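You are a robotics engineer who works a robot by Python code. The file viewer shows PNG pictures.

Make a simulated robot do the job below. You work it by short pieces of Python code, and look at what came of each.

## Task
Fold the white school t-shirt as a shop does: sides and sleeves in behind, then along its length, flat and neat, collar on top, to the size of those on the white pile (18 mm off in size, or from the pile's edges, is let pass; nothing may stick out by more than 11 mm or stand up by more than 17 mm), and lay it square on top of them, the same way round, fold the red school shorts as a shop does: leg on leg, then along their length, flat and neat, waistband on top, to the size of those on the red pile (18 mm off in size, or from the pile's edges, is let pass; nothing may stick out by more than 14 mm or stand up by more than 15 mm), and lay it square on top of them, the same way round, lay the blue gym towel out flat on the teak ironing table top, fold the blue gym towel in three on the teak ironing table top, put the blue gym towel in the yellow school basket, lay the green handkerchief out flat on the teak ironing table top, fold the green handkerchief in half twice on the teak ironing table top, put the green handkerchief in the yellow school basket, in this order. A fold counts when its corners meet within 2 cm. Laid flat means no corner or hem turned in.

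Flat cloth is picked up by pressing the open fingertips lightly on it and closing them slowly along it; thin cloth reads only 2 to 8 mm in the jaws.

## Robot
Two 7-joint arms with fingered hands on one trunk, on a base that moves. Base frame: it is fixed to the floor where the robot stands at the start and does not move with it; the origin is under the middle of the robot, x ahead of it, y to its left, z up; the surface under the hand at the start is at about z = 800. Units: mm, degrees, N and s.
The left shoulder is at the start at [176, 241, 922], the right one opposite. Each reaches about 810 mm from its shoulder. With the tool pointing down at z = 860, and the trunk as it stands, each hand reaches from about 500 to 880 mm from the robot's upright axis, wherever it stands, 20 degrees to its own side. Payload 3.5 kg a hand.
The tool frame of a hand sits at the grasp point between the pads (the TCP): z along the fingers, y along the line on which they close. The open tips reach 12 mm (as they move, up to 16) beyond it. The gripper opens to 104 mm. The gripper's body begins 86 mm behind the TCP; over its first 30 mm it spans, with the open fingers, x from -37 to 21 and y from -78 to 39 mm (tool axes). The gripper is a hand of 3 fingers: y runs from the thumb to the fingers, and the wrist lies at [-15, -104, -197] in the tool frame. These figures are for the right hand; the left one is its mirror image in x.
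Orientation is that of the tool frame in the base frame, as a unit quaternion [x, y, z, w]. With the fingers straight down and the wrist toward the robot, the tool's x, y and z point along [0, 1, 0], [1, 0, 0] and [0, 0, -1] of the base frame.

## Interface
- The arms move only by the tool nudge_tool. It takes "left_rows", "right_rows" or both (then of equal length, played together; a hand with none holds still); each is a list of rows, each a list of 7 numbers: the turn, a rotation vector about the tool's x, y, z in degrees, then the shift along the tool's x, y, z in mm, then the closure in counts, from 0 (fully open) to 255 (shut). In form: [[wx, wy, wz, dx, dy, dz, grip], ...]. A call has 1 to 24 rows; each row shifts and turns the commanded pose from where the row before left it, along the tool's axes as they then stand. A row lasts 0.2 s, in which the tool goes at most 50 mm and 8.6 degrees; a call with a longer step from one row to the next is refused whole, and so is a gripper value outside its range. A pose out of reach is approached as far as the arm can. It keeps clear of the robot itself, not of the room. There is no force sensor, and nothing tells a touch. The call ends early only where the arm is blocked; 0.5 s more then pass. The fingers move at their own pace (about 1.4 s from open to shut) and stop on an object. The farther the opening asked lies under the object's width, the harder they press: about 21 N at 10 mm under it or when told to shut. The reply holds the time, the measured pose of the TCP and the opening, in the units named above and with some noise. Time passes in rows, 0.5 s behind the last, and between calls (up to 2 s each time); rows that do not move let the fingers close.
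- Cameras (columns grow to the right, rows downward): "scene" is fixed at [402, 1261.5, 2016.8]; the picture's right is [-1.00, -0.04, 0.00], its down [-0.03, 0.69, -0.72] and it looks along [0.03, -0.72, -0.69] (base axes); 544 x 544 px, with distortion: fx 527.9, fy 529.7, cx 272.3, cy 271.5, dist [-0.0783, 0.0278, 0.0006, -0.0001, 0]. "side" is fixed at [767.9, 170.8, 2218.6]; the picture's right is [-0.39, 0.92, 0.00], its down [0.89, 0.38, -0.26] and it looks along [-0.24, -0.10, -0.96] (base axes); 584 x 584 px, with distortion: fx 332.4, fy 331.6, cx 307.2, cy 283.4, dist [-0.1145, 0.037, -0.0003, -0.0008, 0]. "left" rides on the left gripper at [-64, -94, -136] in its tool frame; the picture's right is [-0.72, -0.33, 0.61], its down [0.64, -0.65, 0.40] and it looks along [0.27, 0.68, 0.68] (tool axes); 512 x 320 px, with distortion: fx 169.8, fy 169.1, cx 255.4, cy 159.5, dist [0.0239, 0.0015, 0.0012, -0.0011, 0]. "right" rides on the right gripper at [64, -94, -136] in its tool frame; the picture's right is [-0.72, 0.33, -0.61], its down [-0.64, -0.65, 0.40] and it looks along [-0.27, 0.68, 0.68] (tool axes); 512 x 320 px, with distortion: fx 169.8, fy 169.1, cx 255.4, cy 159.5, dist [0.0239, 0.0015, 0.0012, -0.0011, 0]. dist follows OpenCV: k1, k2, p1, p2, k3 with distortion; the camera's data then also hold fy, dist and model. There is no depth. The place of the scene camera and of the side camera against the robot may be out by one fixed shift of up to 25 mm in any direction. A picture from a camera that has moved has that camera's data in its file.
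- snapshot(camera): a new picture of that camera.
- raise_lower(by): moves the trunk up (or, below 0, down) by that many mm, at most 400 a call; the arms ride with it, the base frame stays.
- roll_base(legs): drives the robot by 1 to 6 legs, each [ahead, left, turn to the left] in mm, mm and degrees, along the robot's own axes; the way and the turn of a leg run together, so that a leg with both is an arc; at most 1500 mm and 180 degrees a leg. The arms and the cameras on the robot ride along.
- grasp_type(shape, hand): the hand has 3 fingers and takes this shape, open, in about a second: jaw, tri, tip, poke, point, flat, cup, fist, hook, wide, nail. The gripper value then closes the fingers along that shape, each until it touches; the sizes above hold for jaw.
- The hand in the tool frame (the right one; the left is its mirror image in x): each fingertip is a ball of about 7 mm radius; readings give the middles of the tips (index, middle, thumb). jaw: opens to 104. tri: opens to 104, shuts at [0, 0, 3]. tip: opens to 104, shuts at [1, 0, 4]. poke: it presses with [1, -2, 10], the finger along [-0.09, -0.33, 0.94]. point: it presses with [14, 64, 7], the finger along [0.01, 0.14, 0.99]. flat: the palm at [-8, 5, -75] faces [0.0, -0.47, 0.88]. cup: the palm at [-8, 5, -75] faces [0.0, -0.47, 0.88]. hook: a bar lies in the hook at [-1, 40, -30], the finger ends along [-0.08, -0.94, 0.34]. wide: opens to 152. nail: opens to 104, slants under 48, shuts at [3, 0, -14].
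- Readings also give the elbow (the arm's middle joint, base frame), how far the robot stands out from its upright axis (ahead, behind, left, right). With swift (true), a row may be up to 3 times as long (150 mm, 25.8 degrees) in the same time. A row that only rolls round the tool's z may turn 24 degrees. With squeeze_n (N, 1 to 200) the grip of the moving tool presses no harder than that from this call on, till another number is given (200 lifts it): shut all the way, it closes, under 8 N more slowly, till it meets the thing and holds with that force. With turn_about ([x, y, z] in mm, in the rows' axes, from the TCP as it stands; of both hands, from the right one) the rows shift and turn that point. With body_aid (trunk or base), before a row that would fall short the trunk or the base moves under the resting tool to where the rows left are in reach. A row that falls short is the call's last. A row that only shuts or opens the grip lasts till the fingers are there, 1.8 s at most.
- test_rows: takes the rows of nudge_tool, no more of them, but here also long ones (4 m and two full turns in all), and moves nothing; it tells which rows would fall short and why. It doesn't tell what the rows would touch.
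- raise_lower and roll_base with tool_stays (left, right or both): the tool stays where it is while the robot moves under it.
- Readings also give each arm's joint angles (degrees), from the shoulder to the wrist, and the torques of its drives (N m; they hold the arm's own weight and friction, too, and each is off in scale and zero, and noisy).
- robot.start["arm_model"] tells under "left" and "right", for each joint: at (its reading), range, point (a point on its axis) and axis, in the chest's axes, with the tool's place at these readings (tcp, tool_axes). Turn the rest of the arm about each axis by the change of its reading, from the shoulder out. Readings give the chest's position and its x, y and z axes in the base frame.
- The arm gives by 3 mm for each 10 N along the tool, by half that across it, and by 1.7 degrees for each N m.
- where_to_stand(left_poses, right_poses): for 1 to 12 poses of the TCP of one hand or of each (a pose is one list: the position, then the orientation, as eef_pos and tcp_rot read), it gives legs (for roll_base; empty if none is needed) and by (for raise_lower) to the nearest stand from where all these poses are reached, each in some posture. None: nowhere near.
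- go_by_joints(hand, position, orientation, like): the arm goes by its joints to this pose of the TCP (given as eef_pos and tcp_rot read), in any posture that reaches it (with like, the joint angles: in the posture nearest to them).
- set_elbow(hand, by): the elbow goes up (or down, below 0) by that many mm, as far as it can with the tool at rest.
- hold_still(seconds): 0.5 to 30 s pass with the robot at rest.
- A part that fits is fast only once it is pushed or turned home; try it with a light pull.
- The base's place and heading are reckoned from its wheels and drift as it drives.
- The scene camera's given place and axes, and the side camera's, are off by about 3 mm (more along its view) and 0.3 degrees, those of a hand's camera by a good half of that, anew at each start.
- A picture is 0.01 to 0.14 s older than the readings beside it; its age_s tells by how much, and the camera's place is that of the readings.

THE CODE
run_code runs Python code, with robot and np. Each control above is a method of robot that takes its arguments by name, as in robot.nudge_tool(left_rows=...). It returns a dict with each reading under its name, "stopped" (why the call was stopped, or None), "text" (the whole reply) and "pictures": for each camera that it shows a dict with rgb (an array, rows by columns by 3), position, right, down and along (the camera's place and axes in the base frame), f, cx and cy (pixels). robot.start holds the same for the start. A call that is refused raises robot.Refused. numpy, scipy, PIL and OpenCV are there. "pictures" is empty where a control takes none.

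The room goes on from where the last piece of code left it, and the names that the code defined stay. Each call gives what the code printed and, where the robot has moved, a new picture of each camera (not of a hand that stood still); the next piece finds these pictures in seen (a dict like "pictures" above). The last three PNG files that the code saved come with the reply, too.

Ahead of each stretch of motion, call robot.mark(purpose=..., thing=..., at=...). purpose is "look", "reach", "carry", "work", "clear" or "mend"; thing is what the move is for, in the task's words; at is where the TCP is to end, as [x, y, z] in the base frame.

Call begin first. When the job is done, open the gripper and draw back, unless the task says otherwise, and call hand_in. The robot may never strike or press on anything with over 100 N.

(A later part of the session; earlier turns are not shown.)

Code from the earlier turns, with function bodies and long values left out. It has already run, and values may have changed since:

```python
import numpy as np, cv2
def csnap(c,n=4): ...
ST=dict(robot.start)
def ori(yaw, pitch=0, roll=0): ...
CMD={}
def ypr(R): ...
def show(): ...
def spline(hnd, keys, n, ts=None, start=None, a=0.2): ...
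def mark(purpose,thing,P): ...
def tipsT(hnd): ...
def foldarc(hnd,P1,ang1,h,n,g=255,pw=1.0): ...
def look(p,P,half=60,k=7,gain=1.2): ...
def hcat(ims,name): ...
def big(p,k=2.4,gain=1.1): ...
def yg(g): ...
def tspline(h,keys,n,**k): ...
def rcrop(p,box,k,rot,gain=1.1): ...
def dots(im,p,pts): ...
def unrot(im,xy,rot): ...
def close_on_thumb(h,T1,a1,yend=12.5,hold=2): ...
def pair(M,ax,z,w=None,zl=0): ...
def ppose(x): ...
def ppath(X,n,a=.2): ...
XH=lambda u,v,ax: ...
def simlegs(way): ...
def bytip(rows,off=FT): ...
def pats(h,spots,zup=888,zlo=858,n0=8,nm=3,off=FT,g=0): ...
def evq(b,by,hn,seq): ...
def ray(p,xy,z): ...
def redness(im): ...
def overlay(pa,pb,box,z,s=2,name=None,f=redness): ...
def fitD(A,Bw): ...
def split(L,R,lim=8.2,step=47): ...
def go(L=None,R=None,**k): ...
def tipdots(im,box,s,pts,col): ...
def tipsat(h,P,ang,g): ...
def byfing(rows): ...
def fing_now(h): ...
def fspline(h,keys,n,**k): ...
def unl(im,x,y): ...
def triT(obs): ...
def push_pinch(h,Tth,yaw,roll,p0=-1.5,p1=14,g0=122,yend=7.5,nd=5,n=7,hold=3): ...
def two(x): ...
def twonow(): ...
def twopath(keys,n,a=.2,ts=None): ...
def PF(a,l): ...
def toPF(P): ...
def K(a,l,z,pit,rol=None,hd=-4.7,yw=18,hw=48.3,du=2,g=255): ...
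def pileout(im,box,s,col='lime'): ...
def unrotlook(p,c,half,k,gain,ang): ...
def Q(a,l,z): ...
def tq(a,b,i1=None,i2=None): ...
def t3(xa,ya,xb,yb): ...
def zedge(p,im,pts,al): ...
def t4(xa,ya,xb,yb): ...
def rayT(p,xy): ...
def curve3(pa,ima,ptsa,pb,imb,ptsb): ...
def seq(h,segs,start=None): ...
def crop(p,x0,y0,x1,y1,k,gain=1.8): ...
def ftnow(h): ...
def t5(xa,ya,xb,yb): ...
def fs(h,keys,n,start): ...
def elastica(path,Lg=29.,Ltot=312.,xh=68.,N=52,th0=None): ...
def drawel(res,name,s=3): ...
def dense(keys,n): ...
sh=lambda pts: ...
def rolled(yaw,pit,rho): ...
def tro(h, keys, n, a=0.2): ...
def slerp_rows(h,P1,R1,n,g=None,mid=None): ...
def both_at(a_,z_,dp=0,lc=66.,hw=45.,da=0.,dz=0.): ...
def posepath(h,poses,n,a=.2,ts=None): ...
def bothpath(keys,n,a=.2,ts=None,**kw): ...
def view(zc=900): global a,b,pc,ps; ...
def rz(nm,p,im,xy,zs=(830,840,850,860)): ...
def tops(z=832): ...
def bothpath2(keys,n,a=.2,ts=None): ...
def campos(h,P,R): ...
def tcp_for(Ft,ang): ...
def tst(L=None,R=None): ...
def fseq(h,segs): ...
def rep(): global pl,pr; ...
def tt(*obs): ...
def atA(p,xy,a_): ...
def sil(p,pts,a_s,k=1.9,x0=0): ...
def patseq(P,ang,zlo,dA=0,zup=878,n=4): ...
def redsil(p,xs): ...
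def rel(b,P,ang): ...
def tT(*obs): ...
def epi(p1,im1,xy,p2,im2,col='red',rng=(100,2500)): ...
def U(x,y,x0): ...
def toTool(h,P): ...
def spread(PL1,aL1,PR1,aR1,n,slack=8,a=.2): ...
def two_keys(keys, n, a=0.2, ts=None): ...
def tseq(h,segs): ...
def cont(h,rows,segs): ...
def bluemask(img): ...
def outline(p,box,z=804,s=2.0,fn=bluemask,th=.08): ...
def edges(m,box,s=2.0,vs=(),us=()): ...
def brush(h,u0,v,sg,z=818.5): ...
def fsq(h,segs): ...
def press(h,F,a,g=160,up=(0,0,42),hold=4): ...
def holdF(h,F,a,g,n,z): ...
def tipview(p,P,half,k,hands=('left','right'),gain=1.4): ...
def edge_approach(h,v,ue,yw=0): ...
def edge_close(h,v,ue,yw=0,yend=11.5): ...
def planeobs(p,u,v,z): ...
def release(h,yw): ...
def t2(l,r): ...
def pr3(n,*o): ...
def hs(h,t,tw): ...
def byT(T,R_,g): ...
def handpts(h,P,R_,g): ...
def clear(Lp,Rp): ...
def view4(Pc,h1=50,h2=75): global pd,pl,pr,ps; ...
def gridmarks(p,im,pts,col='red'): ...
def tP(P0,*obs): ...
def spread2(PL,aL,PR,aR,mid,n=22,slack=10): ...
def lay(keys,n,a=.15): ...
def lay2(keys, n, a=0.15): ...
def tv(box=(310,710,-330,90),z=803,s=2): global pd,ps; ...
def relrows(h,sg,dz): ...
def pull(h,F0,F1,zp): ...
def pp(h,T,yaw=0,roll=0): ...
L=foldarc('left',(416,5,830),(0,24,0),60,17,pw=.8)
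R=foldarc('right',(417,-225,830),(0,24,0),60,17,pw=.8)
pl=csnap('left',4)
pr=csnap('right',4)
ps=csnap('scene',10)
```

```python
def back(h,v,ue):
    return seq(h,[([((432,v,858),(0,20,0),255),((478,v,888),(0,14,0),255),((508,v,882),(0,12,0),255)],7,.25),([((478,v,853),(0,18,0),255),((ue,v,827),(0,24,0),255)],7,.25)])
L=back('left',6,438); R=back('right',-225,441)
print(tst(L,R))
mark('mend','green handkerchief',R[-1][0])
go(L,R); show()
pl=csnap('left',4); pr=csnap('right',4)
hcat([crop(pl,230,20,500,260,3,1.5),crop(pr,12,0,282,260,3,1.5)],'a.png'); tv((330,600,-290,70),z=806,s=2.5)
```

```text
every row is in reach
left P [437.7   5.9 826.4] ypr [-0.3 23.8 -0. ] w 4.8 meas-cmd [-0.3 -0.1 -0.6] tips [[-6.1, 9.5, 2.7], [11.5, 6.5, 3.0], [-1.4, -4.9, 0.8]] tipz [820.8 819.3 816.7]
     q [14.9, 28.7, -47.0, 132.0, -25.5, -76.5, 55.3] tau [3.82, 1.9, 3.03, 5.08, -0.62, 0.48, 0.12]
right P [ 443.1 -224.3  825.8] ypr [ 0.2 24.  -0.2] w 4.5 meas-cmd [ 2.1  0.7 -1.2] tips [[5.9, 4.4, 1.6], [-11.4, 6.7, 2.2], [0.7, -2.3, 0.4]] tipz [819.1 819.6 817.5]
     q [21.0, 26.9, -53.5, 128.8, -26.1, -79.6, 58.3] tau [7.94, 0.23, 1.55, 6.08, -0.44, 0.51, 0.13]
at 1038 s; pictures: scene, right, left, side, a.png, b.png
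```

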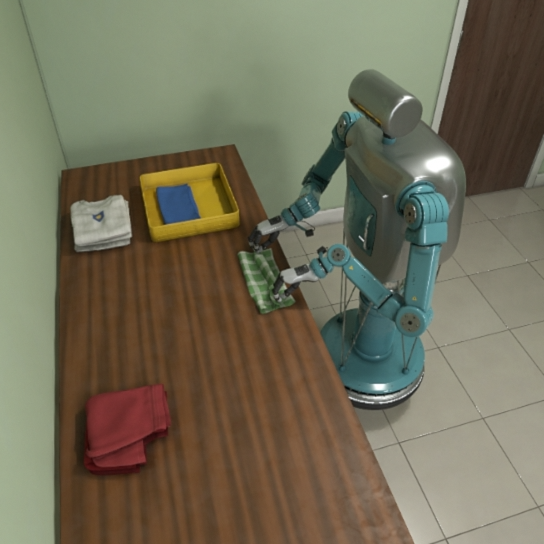

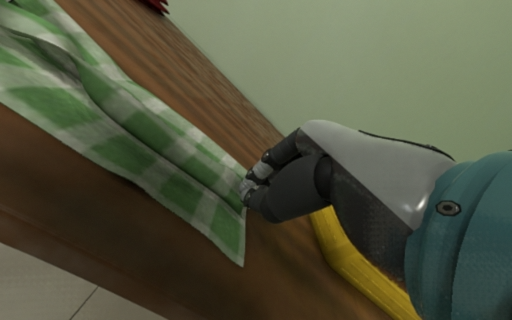

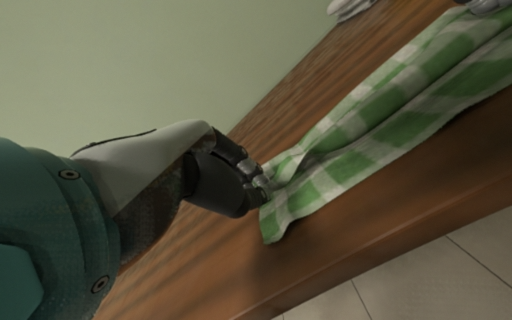

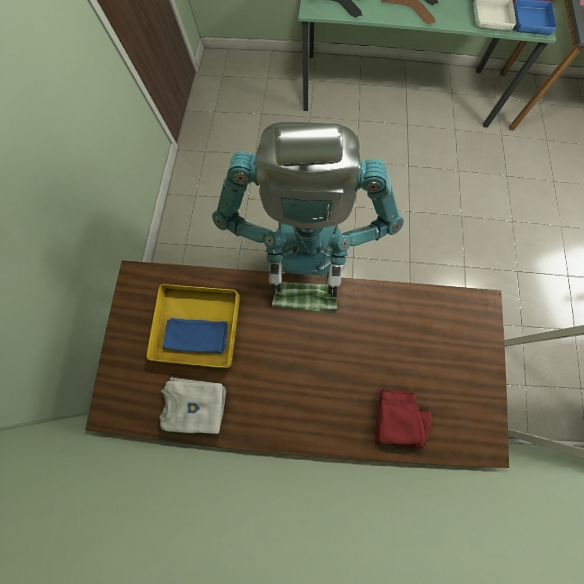

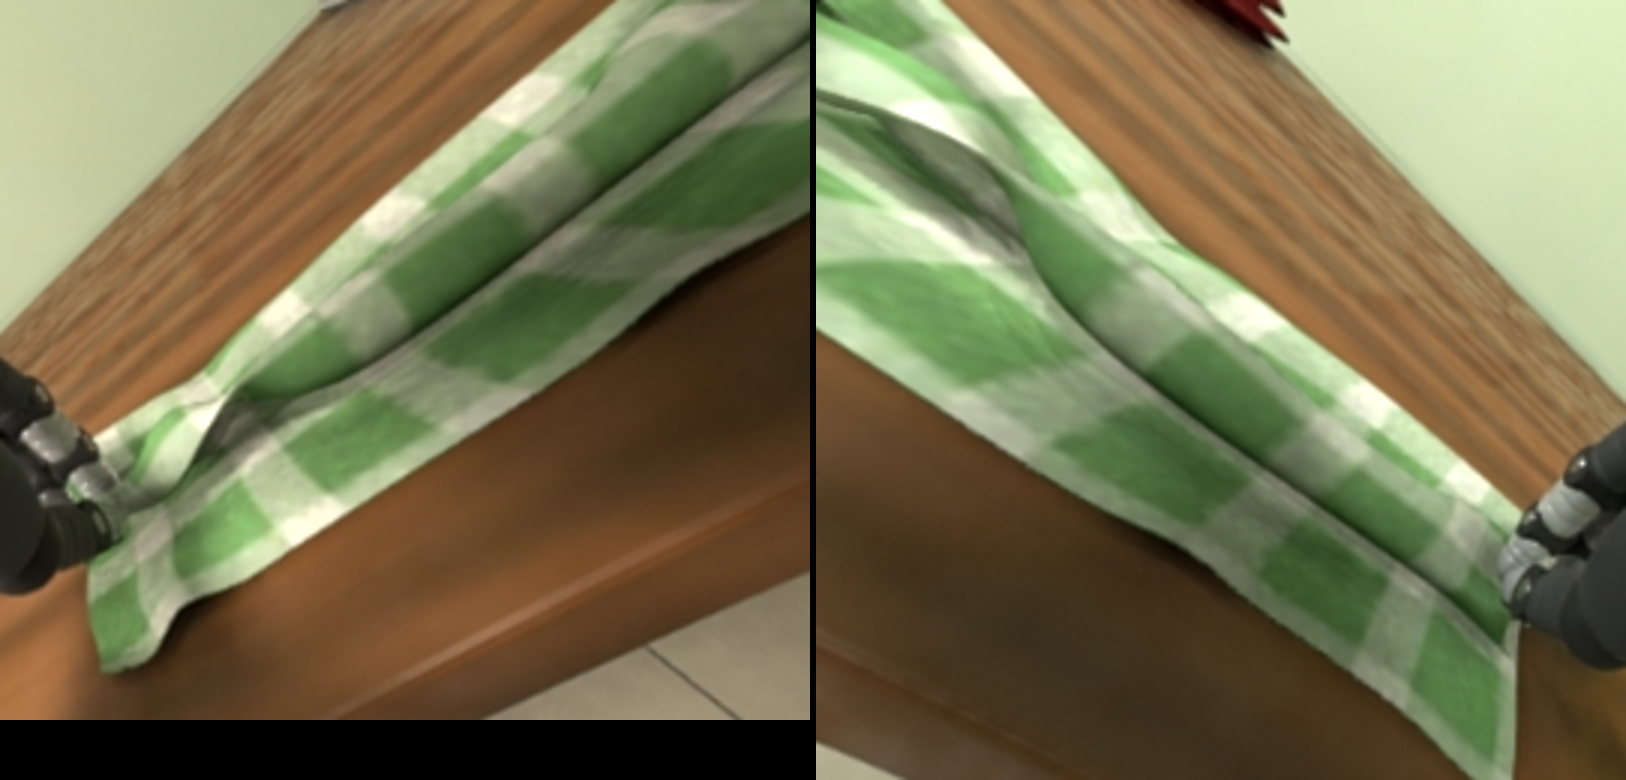

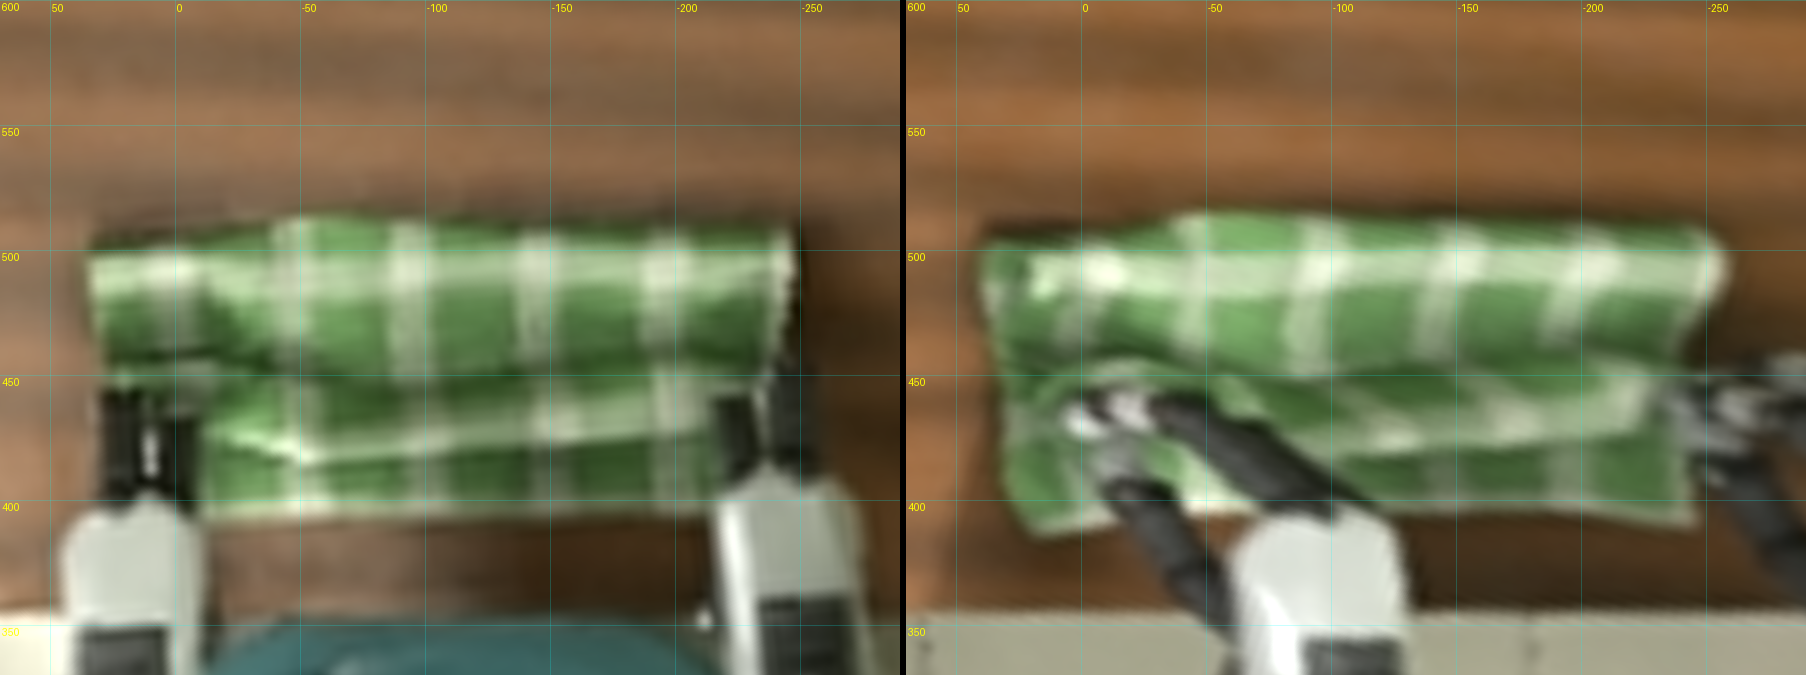

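```python
def refold(h,v,ue):
    return seq(h,[([((472,v,866),(0,20,0),255),((530,v+2,890),(0,14,0),255),((592,v+3,866),(0,10,0),255)],10,.25),([((556,v+2,878),(0,16,0),255),((518,v+1,876),(0,25,0),255),((481,v,856),(0,35,0),255),((ue,v,829),(0,44,0),255)],12,.25)])
L=refold('left',6,451); R=refold('right',-225,452)
print(tst(L,R))
mark('mend','green handkerchief',R[-1][0])
go(L,R); show()
pl=csnap('left',4); pr=csnap('right',4)
hcat([crop(pl,230,20,500,260,3,1.5),crop(pr,12,0,282,260,3,1.5)],'a.png'); tv((330,600,-290,70),z=806,s=2.5)
```

```text
every row is in reach
left P [450.2   7.5 827.8] ypr [-0.3 43.8  0.2] w 4.7 meas-cmd [-0.8  1.5 -1.2] tips [[-6.8, 9.4, 2.7], [11.5, 6.5, 3.0], [-1.4, -4.9, 0.8]] tipz [825.3 823.2 816.8]
     q [5.4, 28.4, -47.2, 123.9, -57.1, -57.1, 72.7] tau [2.55, 1.95, 2.8, 5.44, -0.83, 0.38, 0.13]
right P [ 452.9 -224.3  829.3] ypr [ 0.2 43.9 -0.2] w 4.5 meas-cmd [0.9 0.7 0.3] tips [[5.9, 4.4, 1.6], [-11.0, 7.2, 2.8], [0.7, -2.3, 0.4]] tipz [824.2 825.3 820.4]
     q [13.1, 27.9, -55.8, 121.7, -56.5, -63.5, 74.5] tau [6.82, 0.23, 1.11, 6.53, -0.55, 0.22, 0.12]
at 1043 s; pictures: scene, right, left, side, a.png, b.png
```

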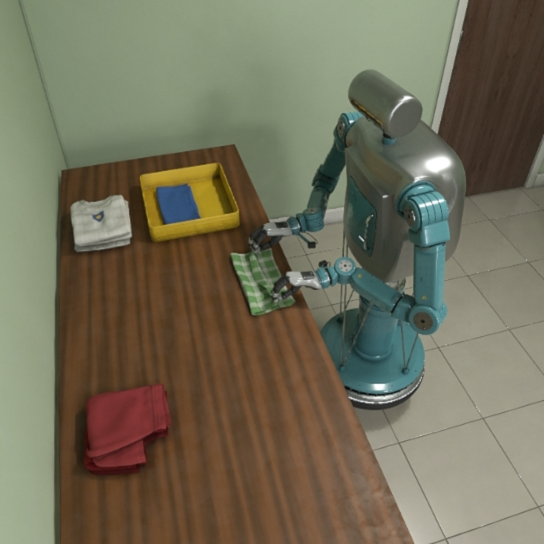

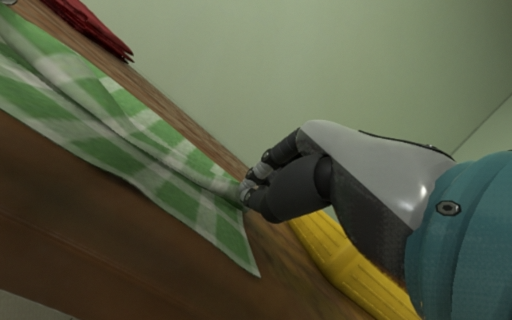

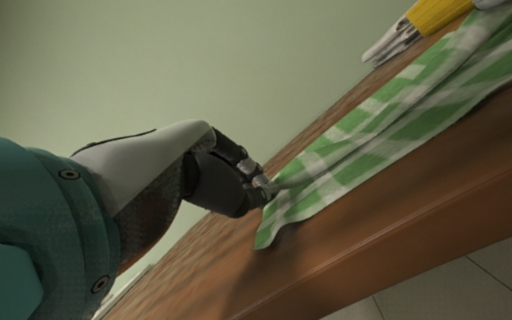

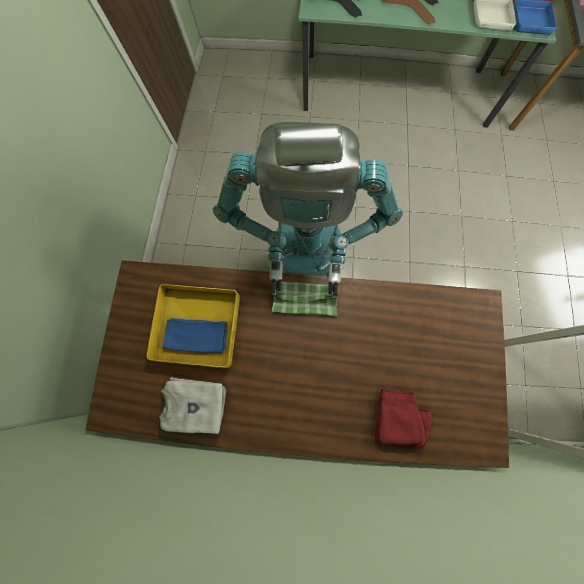

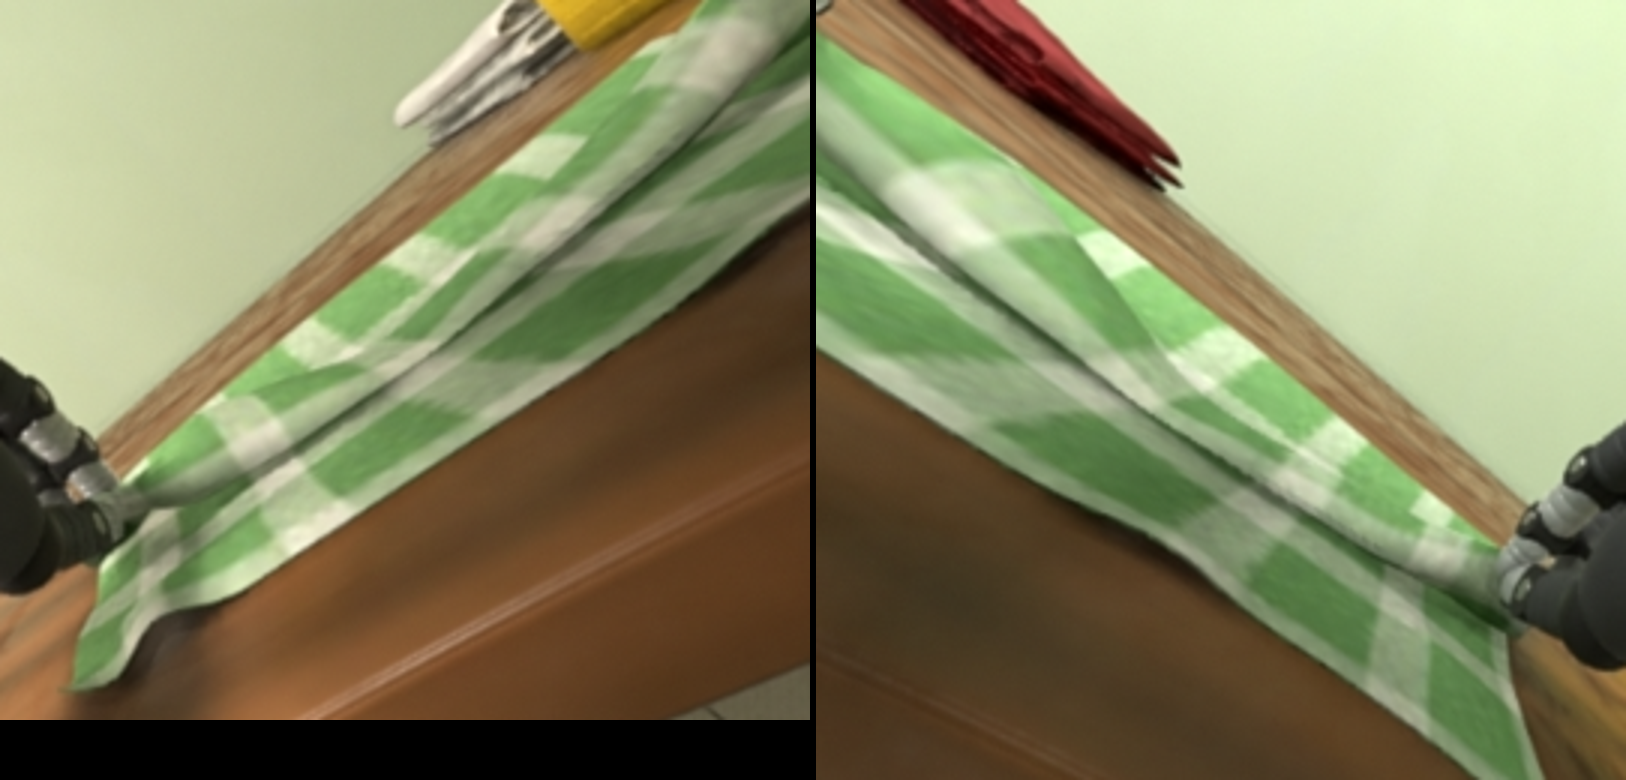

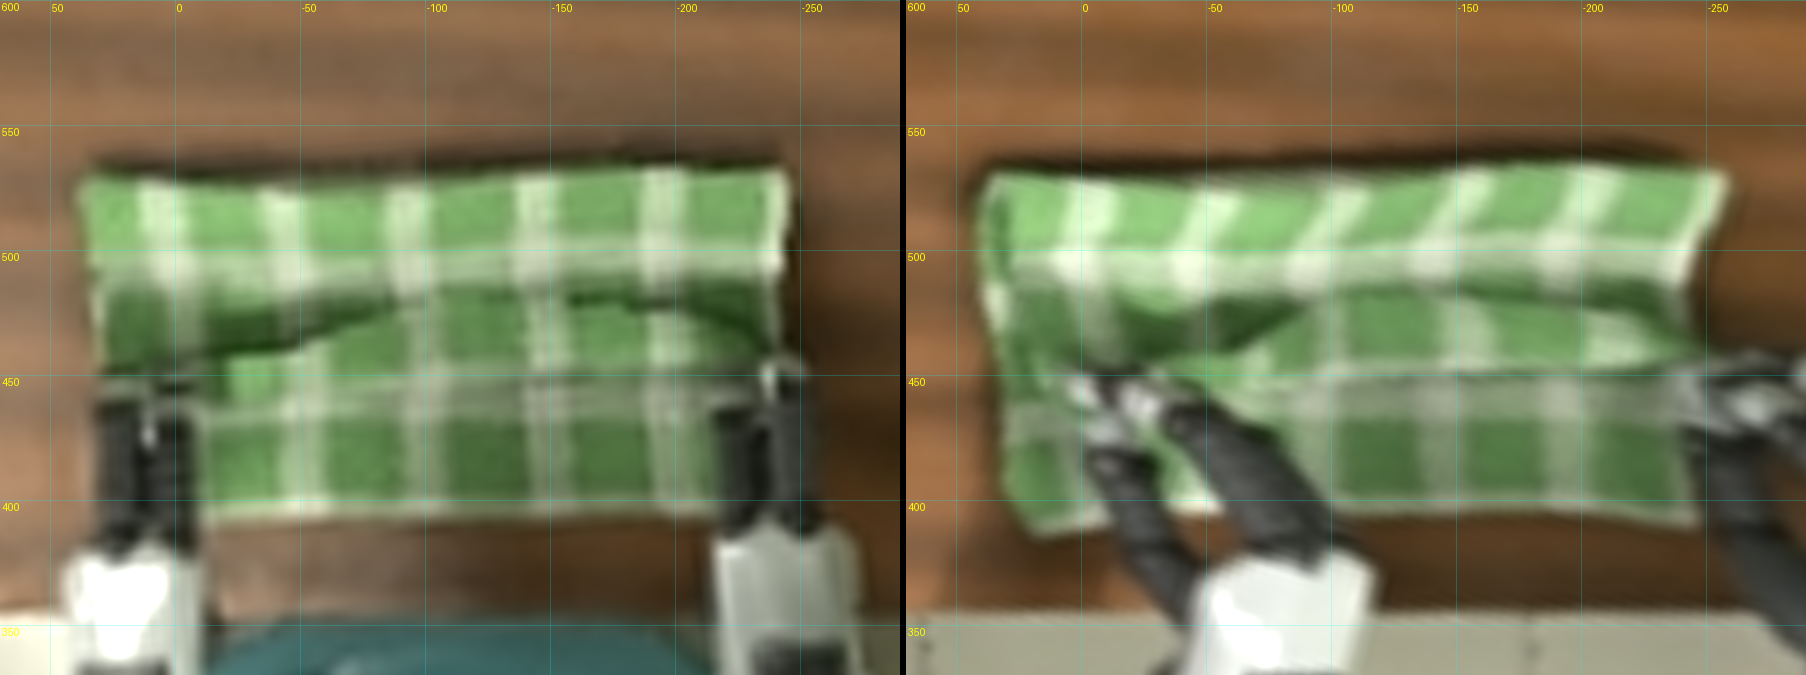

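```python
L=spline('left',[((428,5,826),(0,48,0),255)],5,a=.25); R=spline('right',[((427,-226,825),(0,48,0),255)],5,a=.25)
print(tst(L,R))
mark('work','green handkerchief',R[-1][0])
go(L,R); show()
pl=csnap('left',4); pr=csnap('right',4)
hcat([crop(pl,230,20,500,260,3,1.5),crop(pr,12,0,282,260,3,1.5)],'a.png'); tv((330,600,-290,70),z=806,s=2.5)
```

```text
every row is in reach
left P [427.2   4.9 824.1] ypr [-0.1 47.7 -0.1] w 4.7 meas-cmd [-0.8 -0.1 -1.9] tips [[-6.8, 9.4, 2.7], [11.5, 6.5, 3.0], [-1.4, -4.9, 0.8]] tipz [822.3 819.9 812.9]
     q [1.2, 29.3, -49.2, 123.4, -68.3, -56.4, 80.4] tau [2.49, 1.8, 1.96, 5.41, -0.72, 0.08, 0.07]
right P [ 428.6 -224.4  824.7] ypr [ 0.4 48.   0.2] w 4.5 meas-cmd [ 1.6  1.6 -0.3] tips [[5.9, 4.4, 1.6], [-11.0, 7.2, 2.8], [0.7, -2.3, 0.4]] tipz [819.9 821.1 815.7]
     q [8.4, 29.2, -57.7, 121.3, -67.6, -62.7, 81.6] tau [4.79, 0.47, 0.6, 6.63, -0.67, 0.04, 0.21]
at 1044 s; pictures: scene, right, left, side, a.png, b.png
```

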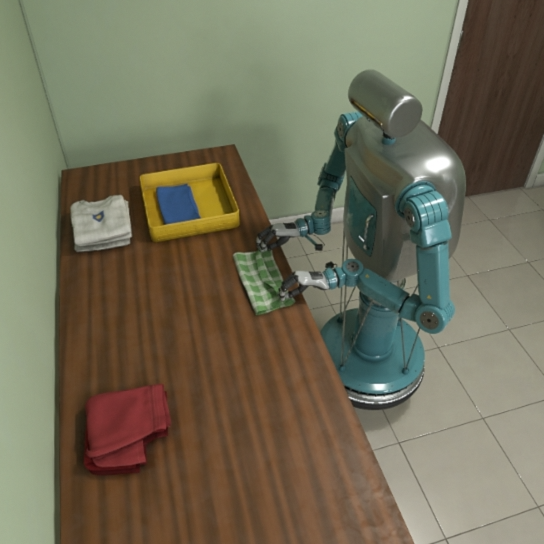

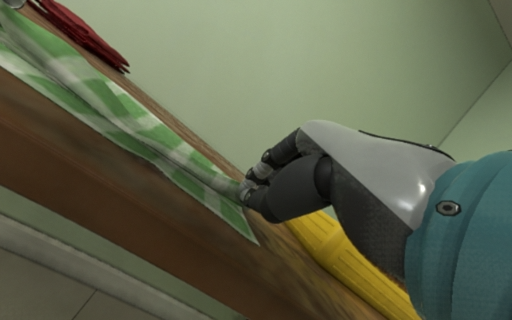

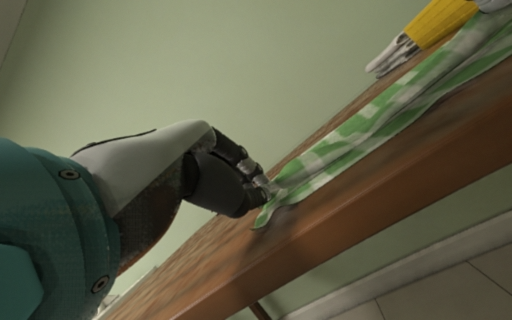

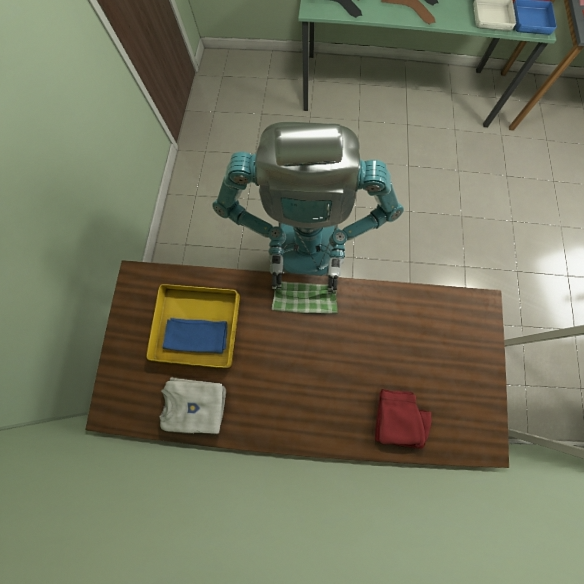

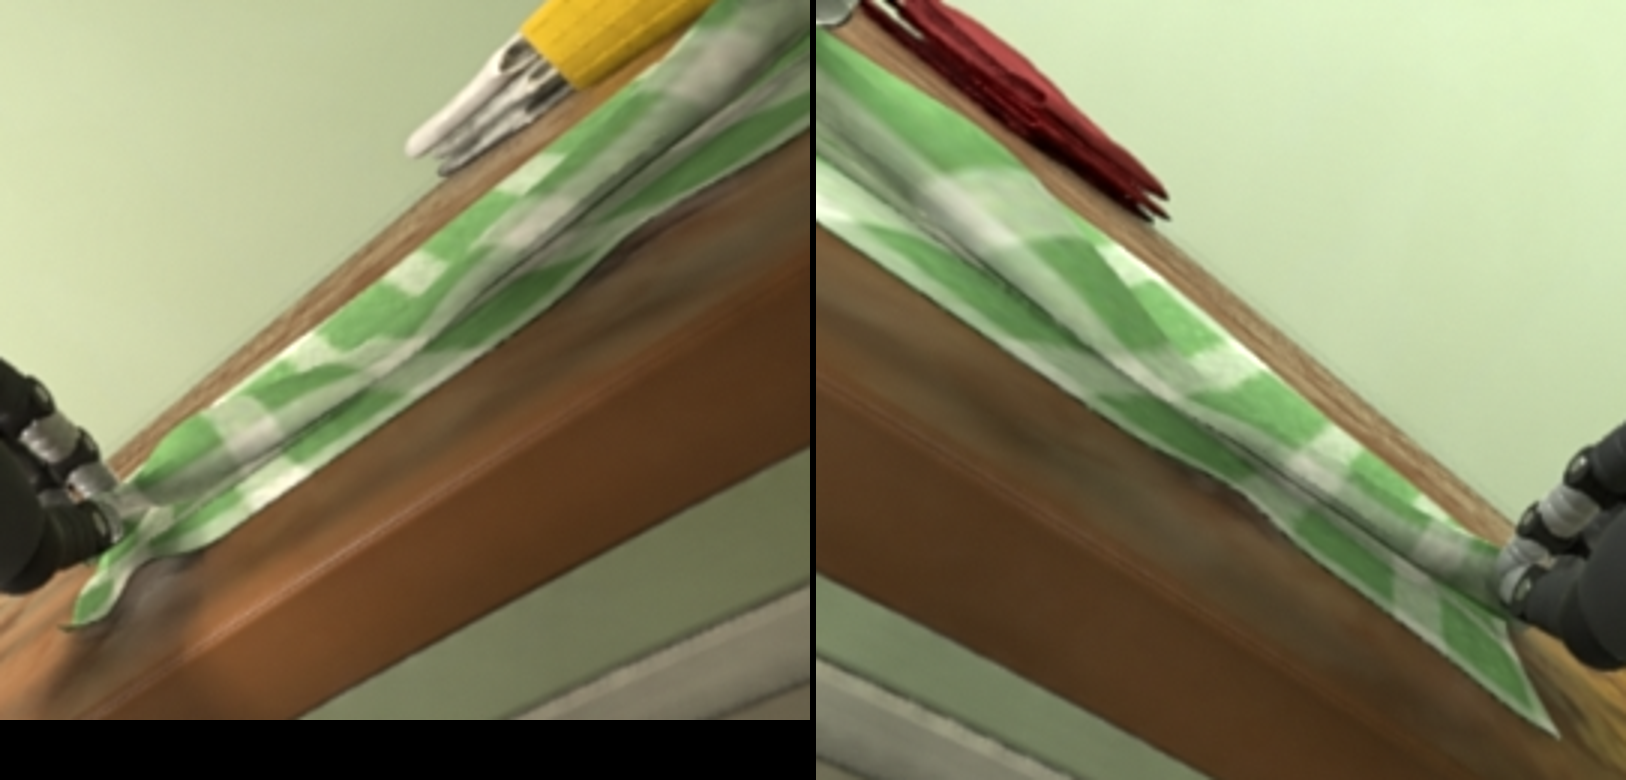

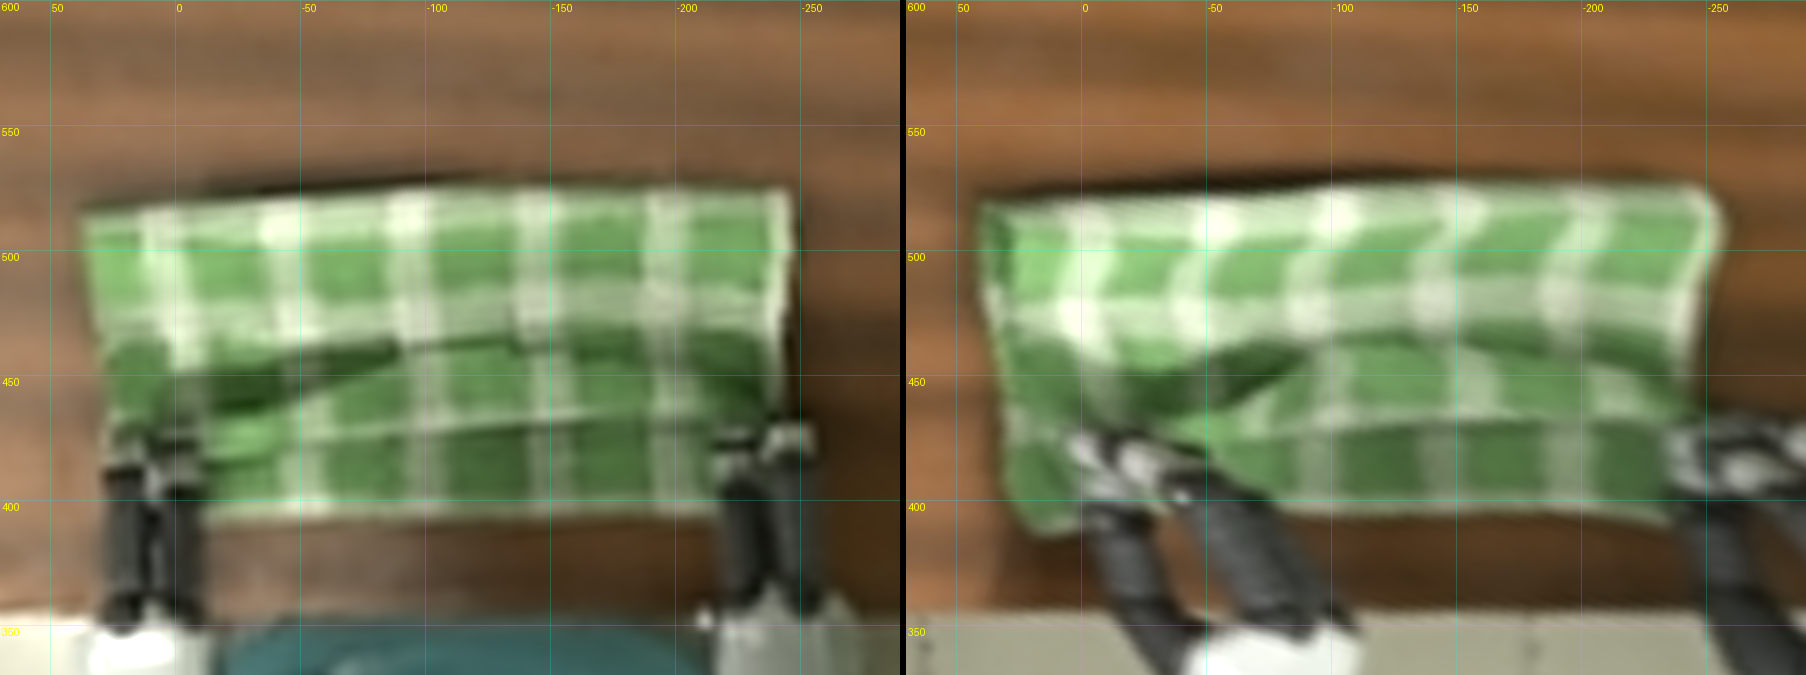

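```python
def rel2(h,sg):
    P,R_=CMD[h]; T0=P+R_@np.array([0,-6,2.]); a=np.array(ypr(R_)); out=[]
    keys=[((-3,0,0),255,0),((-5,0,1),232,0),((-7,0,2),208,0),((-12,0,4),184,-1),((-21,sg*1,7),165,-3),((-33,sg*2,12),160,-6),((-45,sg*3,20),160,-10),((-54,sg*4,32),160,-15),((-58,sg*5,46),160,-20),((-59,sg*5,54),160,-23)]
    for d,g,dp in keys:
        Rr=ori(a[0],a[1]+dp,a[2]); y=6 if g==255 else yg(g); out.append((T0+np.array(d)-Rr@np.array([0,-y,2.]),Rr,g))
    return out
L=rel2('left',1); R=rel2('right',-1)
print(tst(L,R))
mark('clear','green handkerchief',R[-1][0])
go(L,R); show()
pl=csnap('left',4); pr=csnap('right',4)
hcat([big(pl,2,1.3),big(pr,2,1.3)],'a.png'); tv((330,600,-290,70),z=806,s=2.5)
```

```text
left hand would fall short: row 9, 10 (row 9: joint 4 at its end (1 is at the shoulder); short by 9.0 mm and 3.0 degrees; the last pose is in reach with the trunk moved by 50.0 mm; with body_aid the robot looks for a place from wh
left hand would fall short: row 9, 10 (row 9: joint 4 at its end (1 is at the shoulder); short by 9.0 mm and 3.0 degrees; the last pose is in reach with the trunk moved by 50.0 mm; with body_aid the robot looks for a place from which the rows are in reach)
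right hand would fall short: row 10 (row 10: joint 4 at its end (1 is at the shoulder); short by 5.0 mm and 2.0 degrees; the last pose is in reach with the trunk moved by 50.0 mm; with body_aid the robot looks for a place from which the rows are in reach)
left fingertips at the last pose, as now bent (base frame): [[376.0, 112.0, 888.0], [369.0, 128.0, 886.0], [361.0, 114.0, 884.0]]
right fingertips at the last pose, as now bent (base frame): [[434.0, -109.0, 885.0], [441.0, -125.0, 885.0], [430.0, -115.0, 884.0]]
Traceback (most recent call last):
  File "code511", line 10, in <module>
    go(L,R); show()
    ~~^^^^^
  File "code182", line 16, in go
    def go(L=None,R=None,**k): return _go(*split(L,R),**k)
                                      ~~~^^^^^^^^^^^^^^^^^
  File "code13", line 55, in go
    if test and not chk(part.get('left'),part.get('right'),quiet=True): raise RuntimeError('rows would fall short')
                                                                        ^^^^^^^^^^^^^^^^^^^^^^^^^^^^^^^^^^^^^^^^^^^
RuntimeError: rows would fall short
at 1044 s; pictures: scene, side
```

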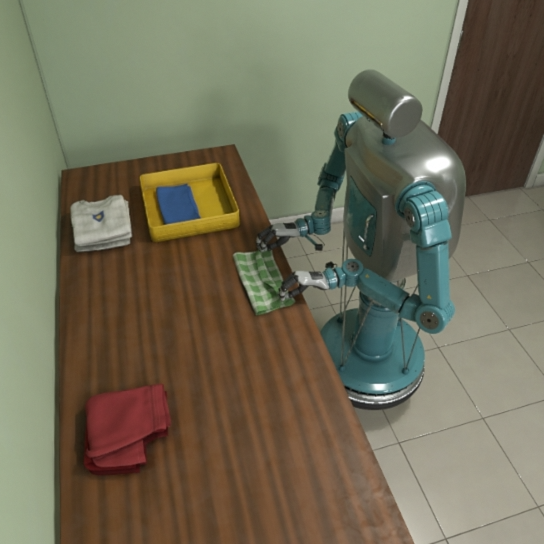

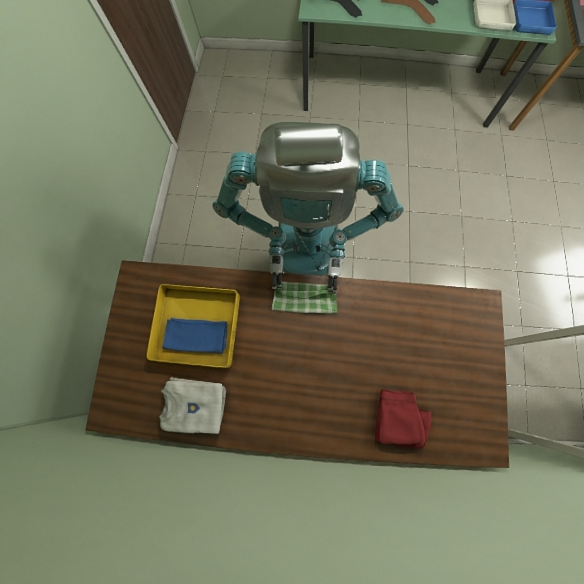

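```python
def rel2(h,sg):
    P,R_=CMD[h]; T0=P+R_@np.array([0,-6,2.]); a=np.array(ypr(R_)); out=[]
    keys=[((-3,0,0),255,0),((-5,0,1),232,0),((-7,0,2),208,0),((-12,0,4),184,0),((-21,sg*1,7),165,-1),((-33,sg*3,11),160,-2),((-44,sg*6,17),160,-3),((-50,sg*10,25),160,-4),((-51,sg*13,32),160,-5)]
    for d,g,dp in keys:
        Rr=ori(a[0],a[1]+dp,a[2]); y=6 if g==255 else yg(g); out.append((T0+np.array(d)-Rr@np.array([0,-y,2.]),Rr,g))
    return out
L=rel2('left',1); R=rel2('right',-1)
print(tst(L,R))
mark('clear','green handkerchief',R[-1][0])
go(L,R); show()
pl=csnap('left',4); pr=csnap('right',4)
hcat([big(pl,2,1.3),big(pr,2,1.3)],'a.png'); tv((330,600,-290,70),z=806,s=2.5)
```

```text
every row is in reach
left P [392.3  18.1 872.6] ypr [-0.5 42.7  0.1] w 38.4 meas-cmd [-0.4  0.1  0.7] tips [[-5.7, 25.7, 3.9], [11.4, 25.3, 3.6], [0.6, -26.5, 3.6]] tipz [880.2 880.1 845. ]
     q [-2.4, 32.6, -48.0, 140.1, -57.1, -63.9, 64.9] tau [0.71, 1.84, 2.08, 5.13, -0.87, 0.39, 0.13]
right P [ 394.2 -238.6  870.3] ypr [ 0.1 43.  -0.1] w 38.9 meas-cmd [ 2.5  0.4 -0.6] tips [[5.6, 26.0, 4.0], [-10.5, 26.7, 4.8], [0.4, -27.3, 2.7]] tipz [878.1 878.  842.7]
     q [5.8, 32.3, -57.1, 137.4, -58.2, -70.4, 67.5] tau [4.46, 0.91, 0.71, 6.93, -0.57, 0.4, 0.12]
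(picture shrunk)
at 1046 s; pictures: scene, right, left, side, a.png, b.png
```

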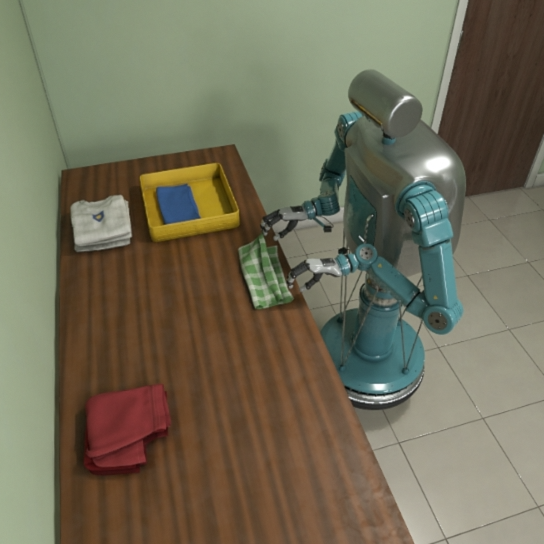

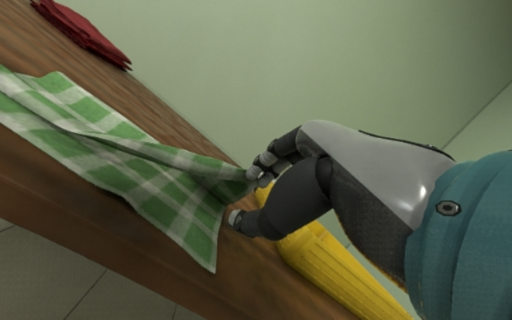

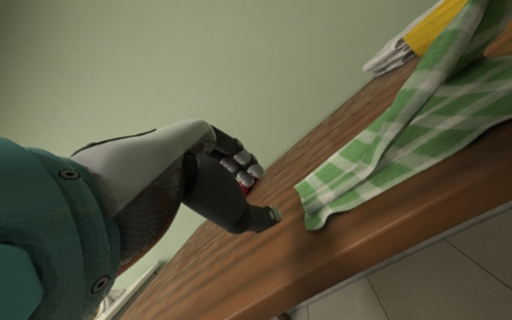

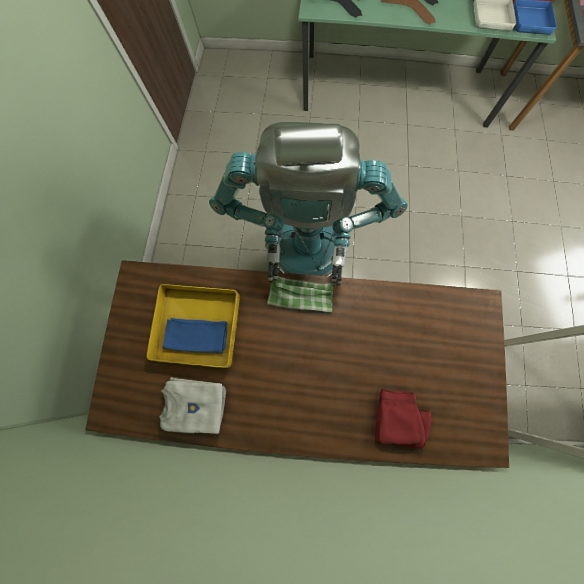

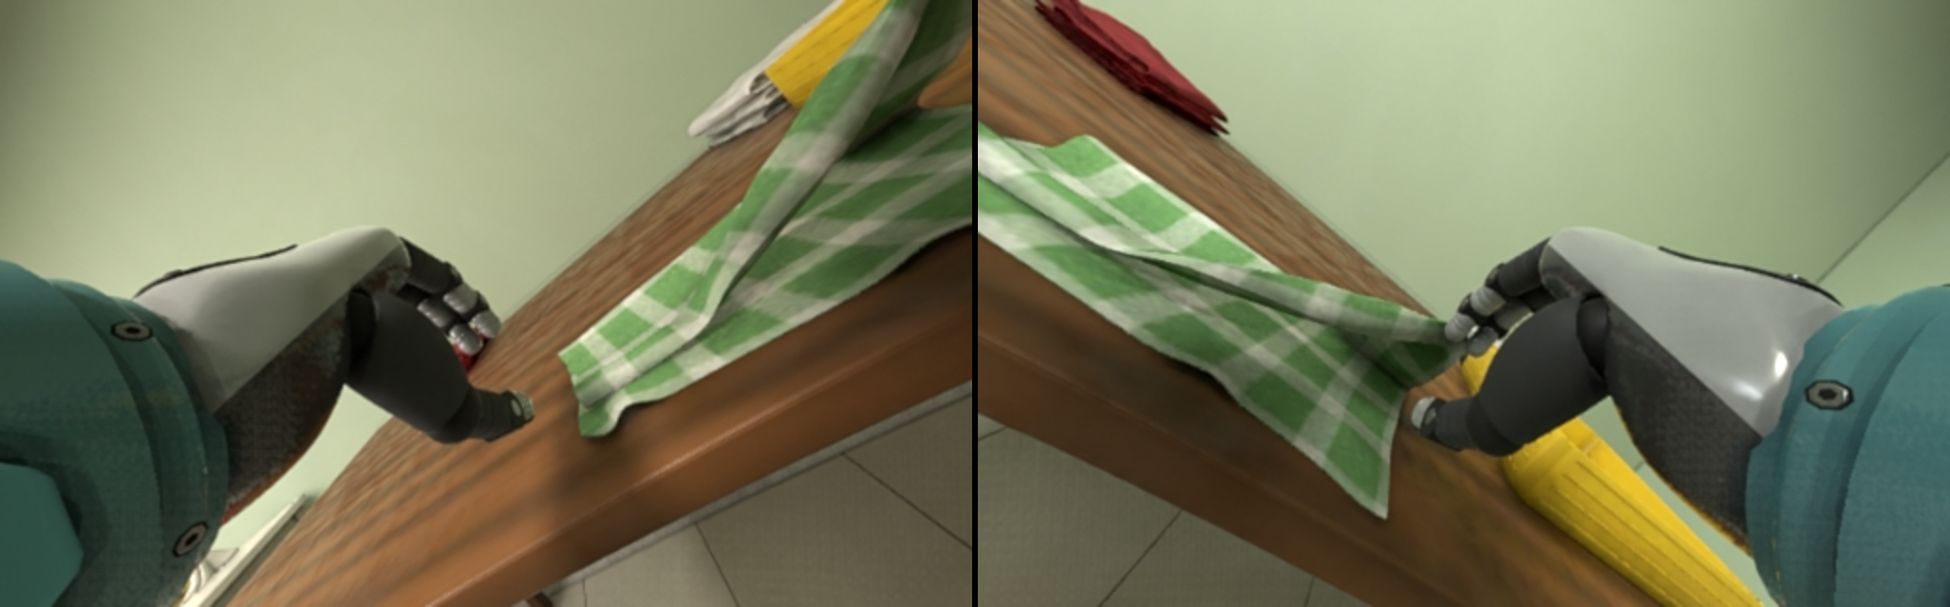

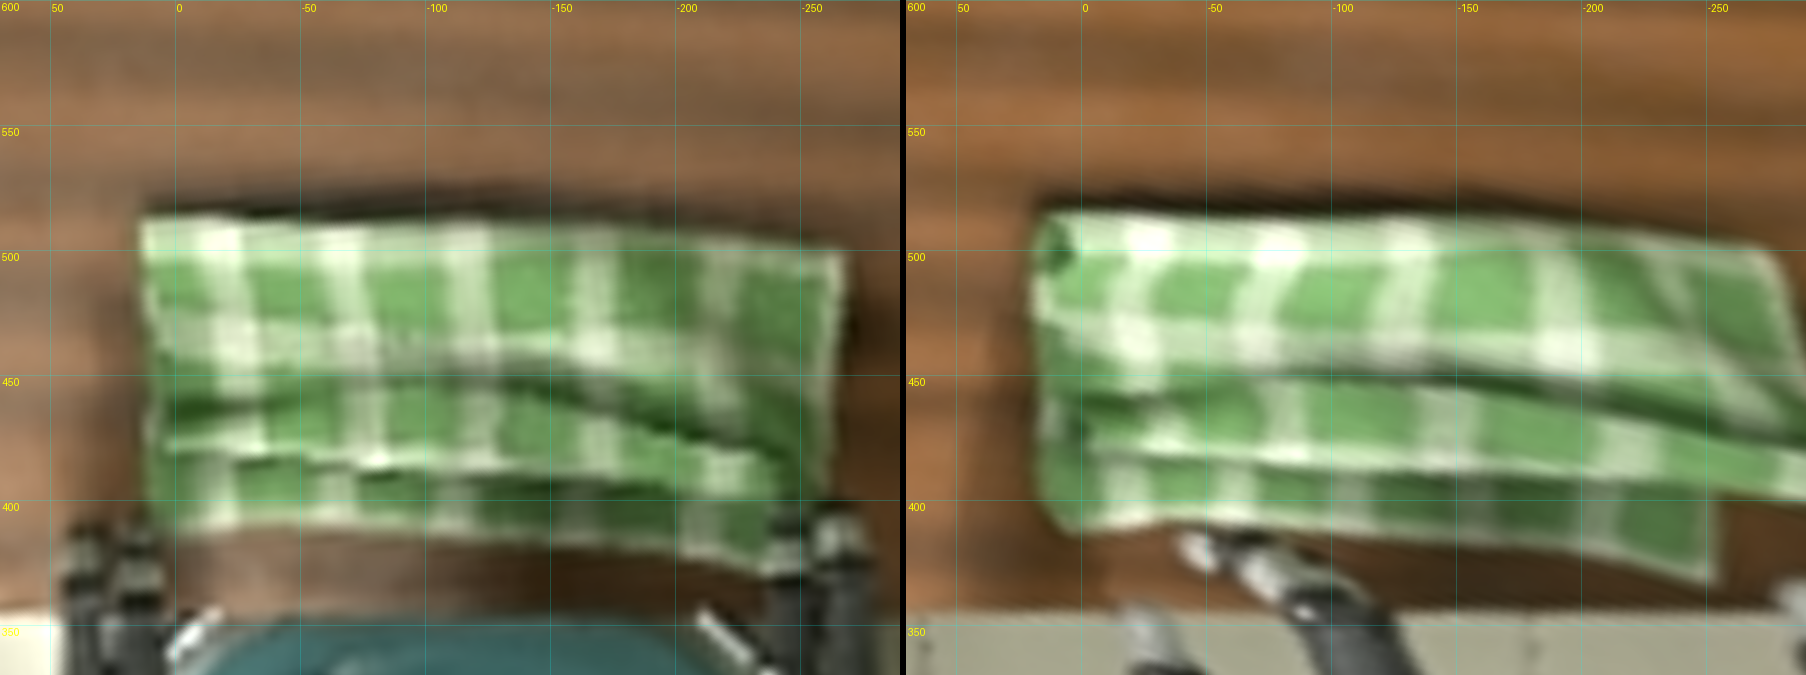

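```python
F=tipsT('right')[:2].mean(0); print(tipsT('right'))
ps=csnap('scene',10); pd=csnap('side',10)
hcat([look(pr,F,32,14,1.9),look(pl,np.array([420,0,810.]),40,11,1.6)],'a.png')
hcat([tipview(ps,F,22,20,gain=1.6),tipview(pd,F,18,24,gain=1.6)],'b.png')
```

```text
[[ 415.90827796 -232.94636858  885.08704401]
 [ 417.0042202  -249.04392956  885.00078259]
 [ 376.033922   -238.28996354  849.71612757]]
at 1046 s; pictures: a.png, b.png
```

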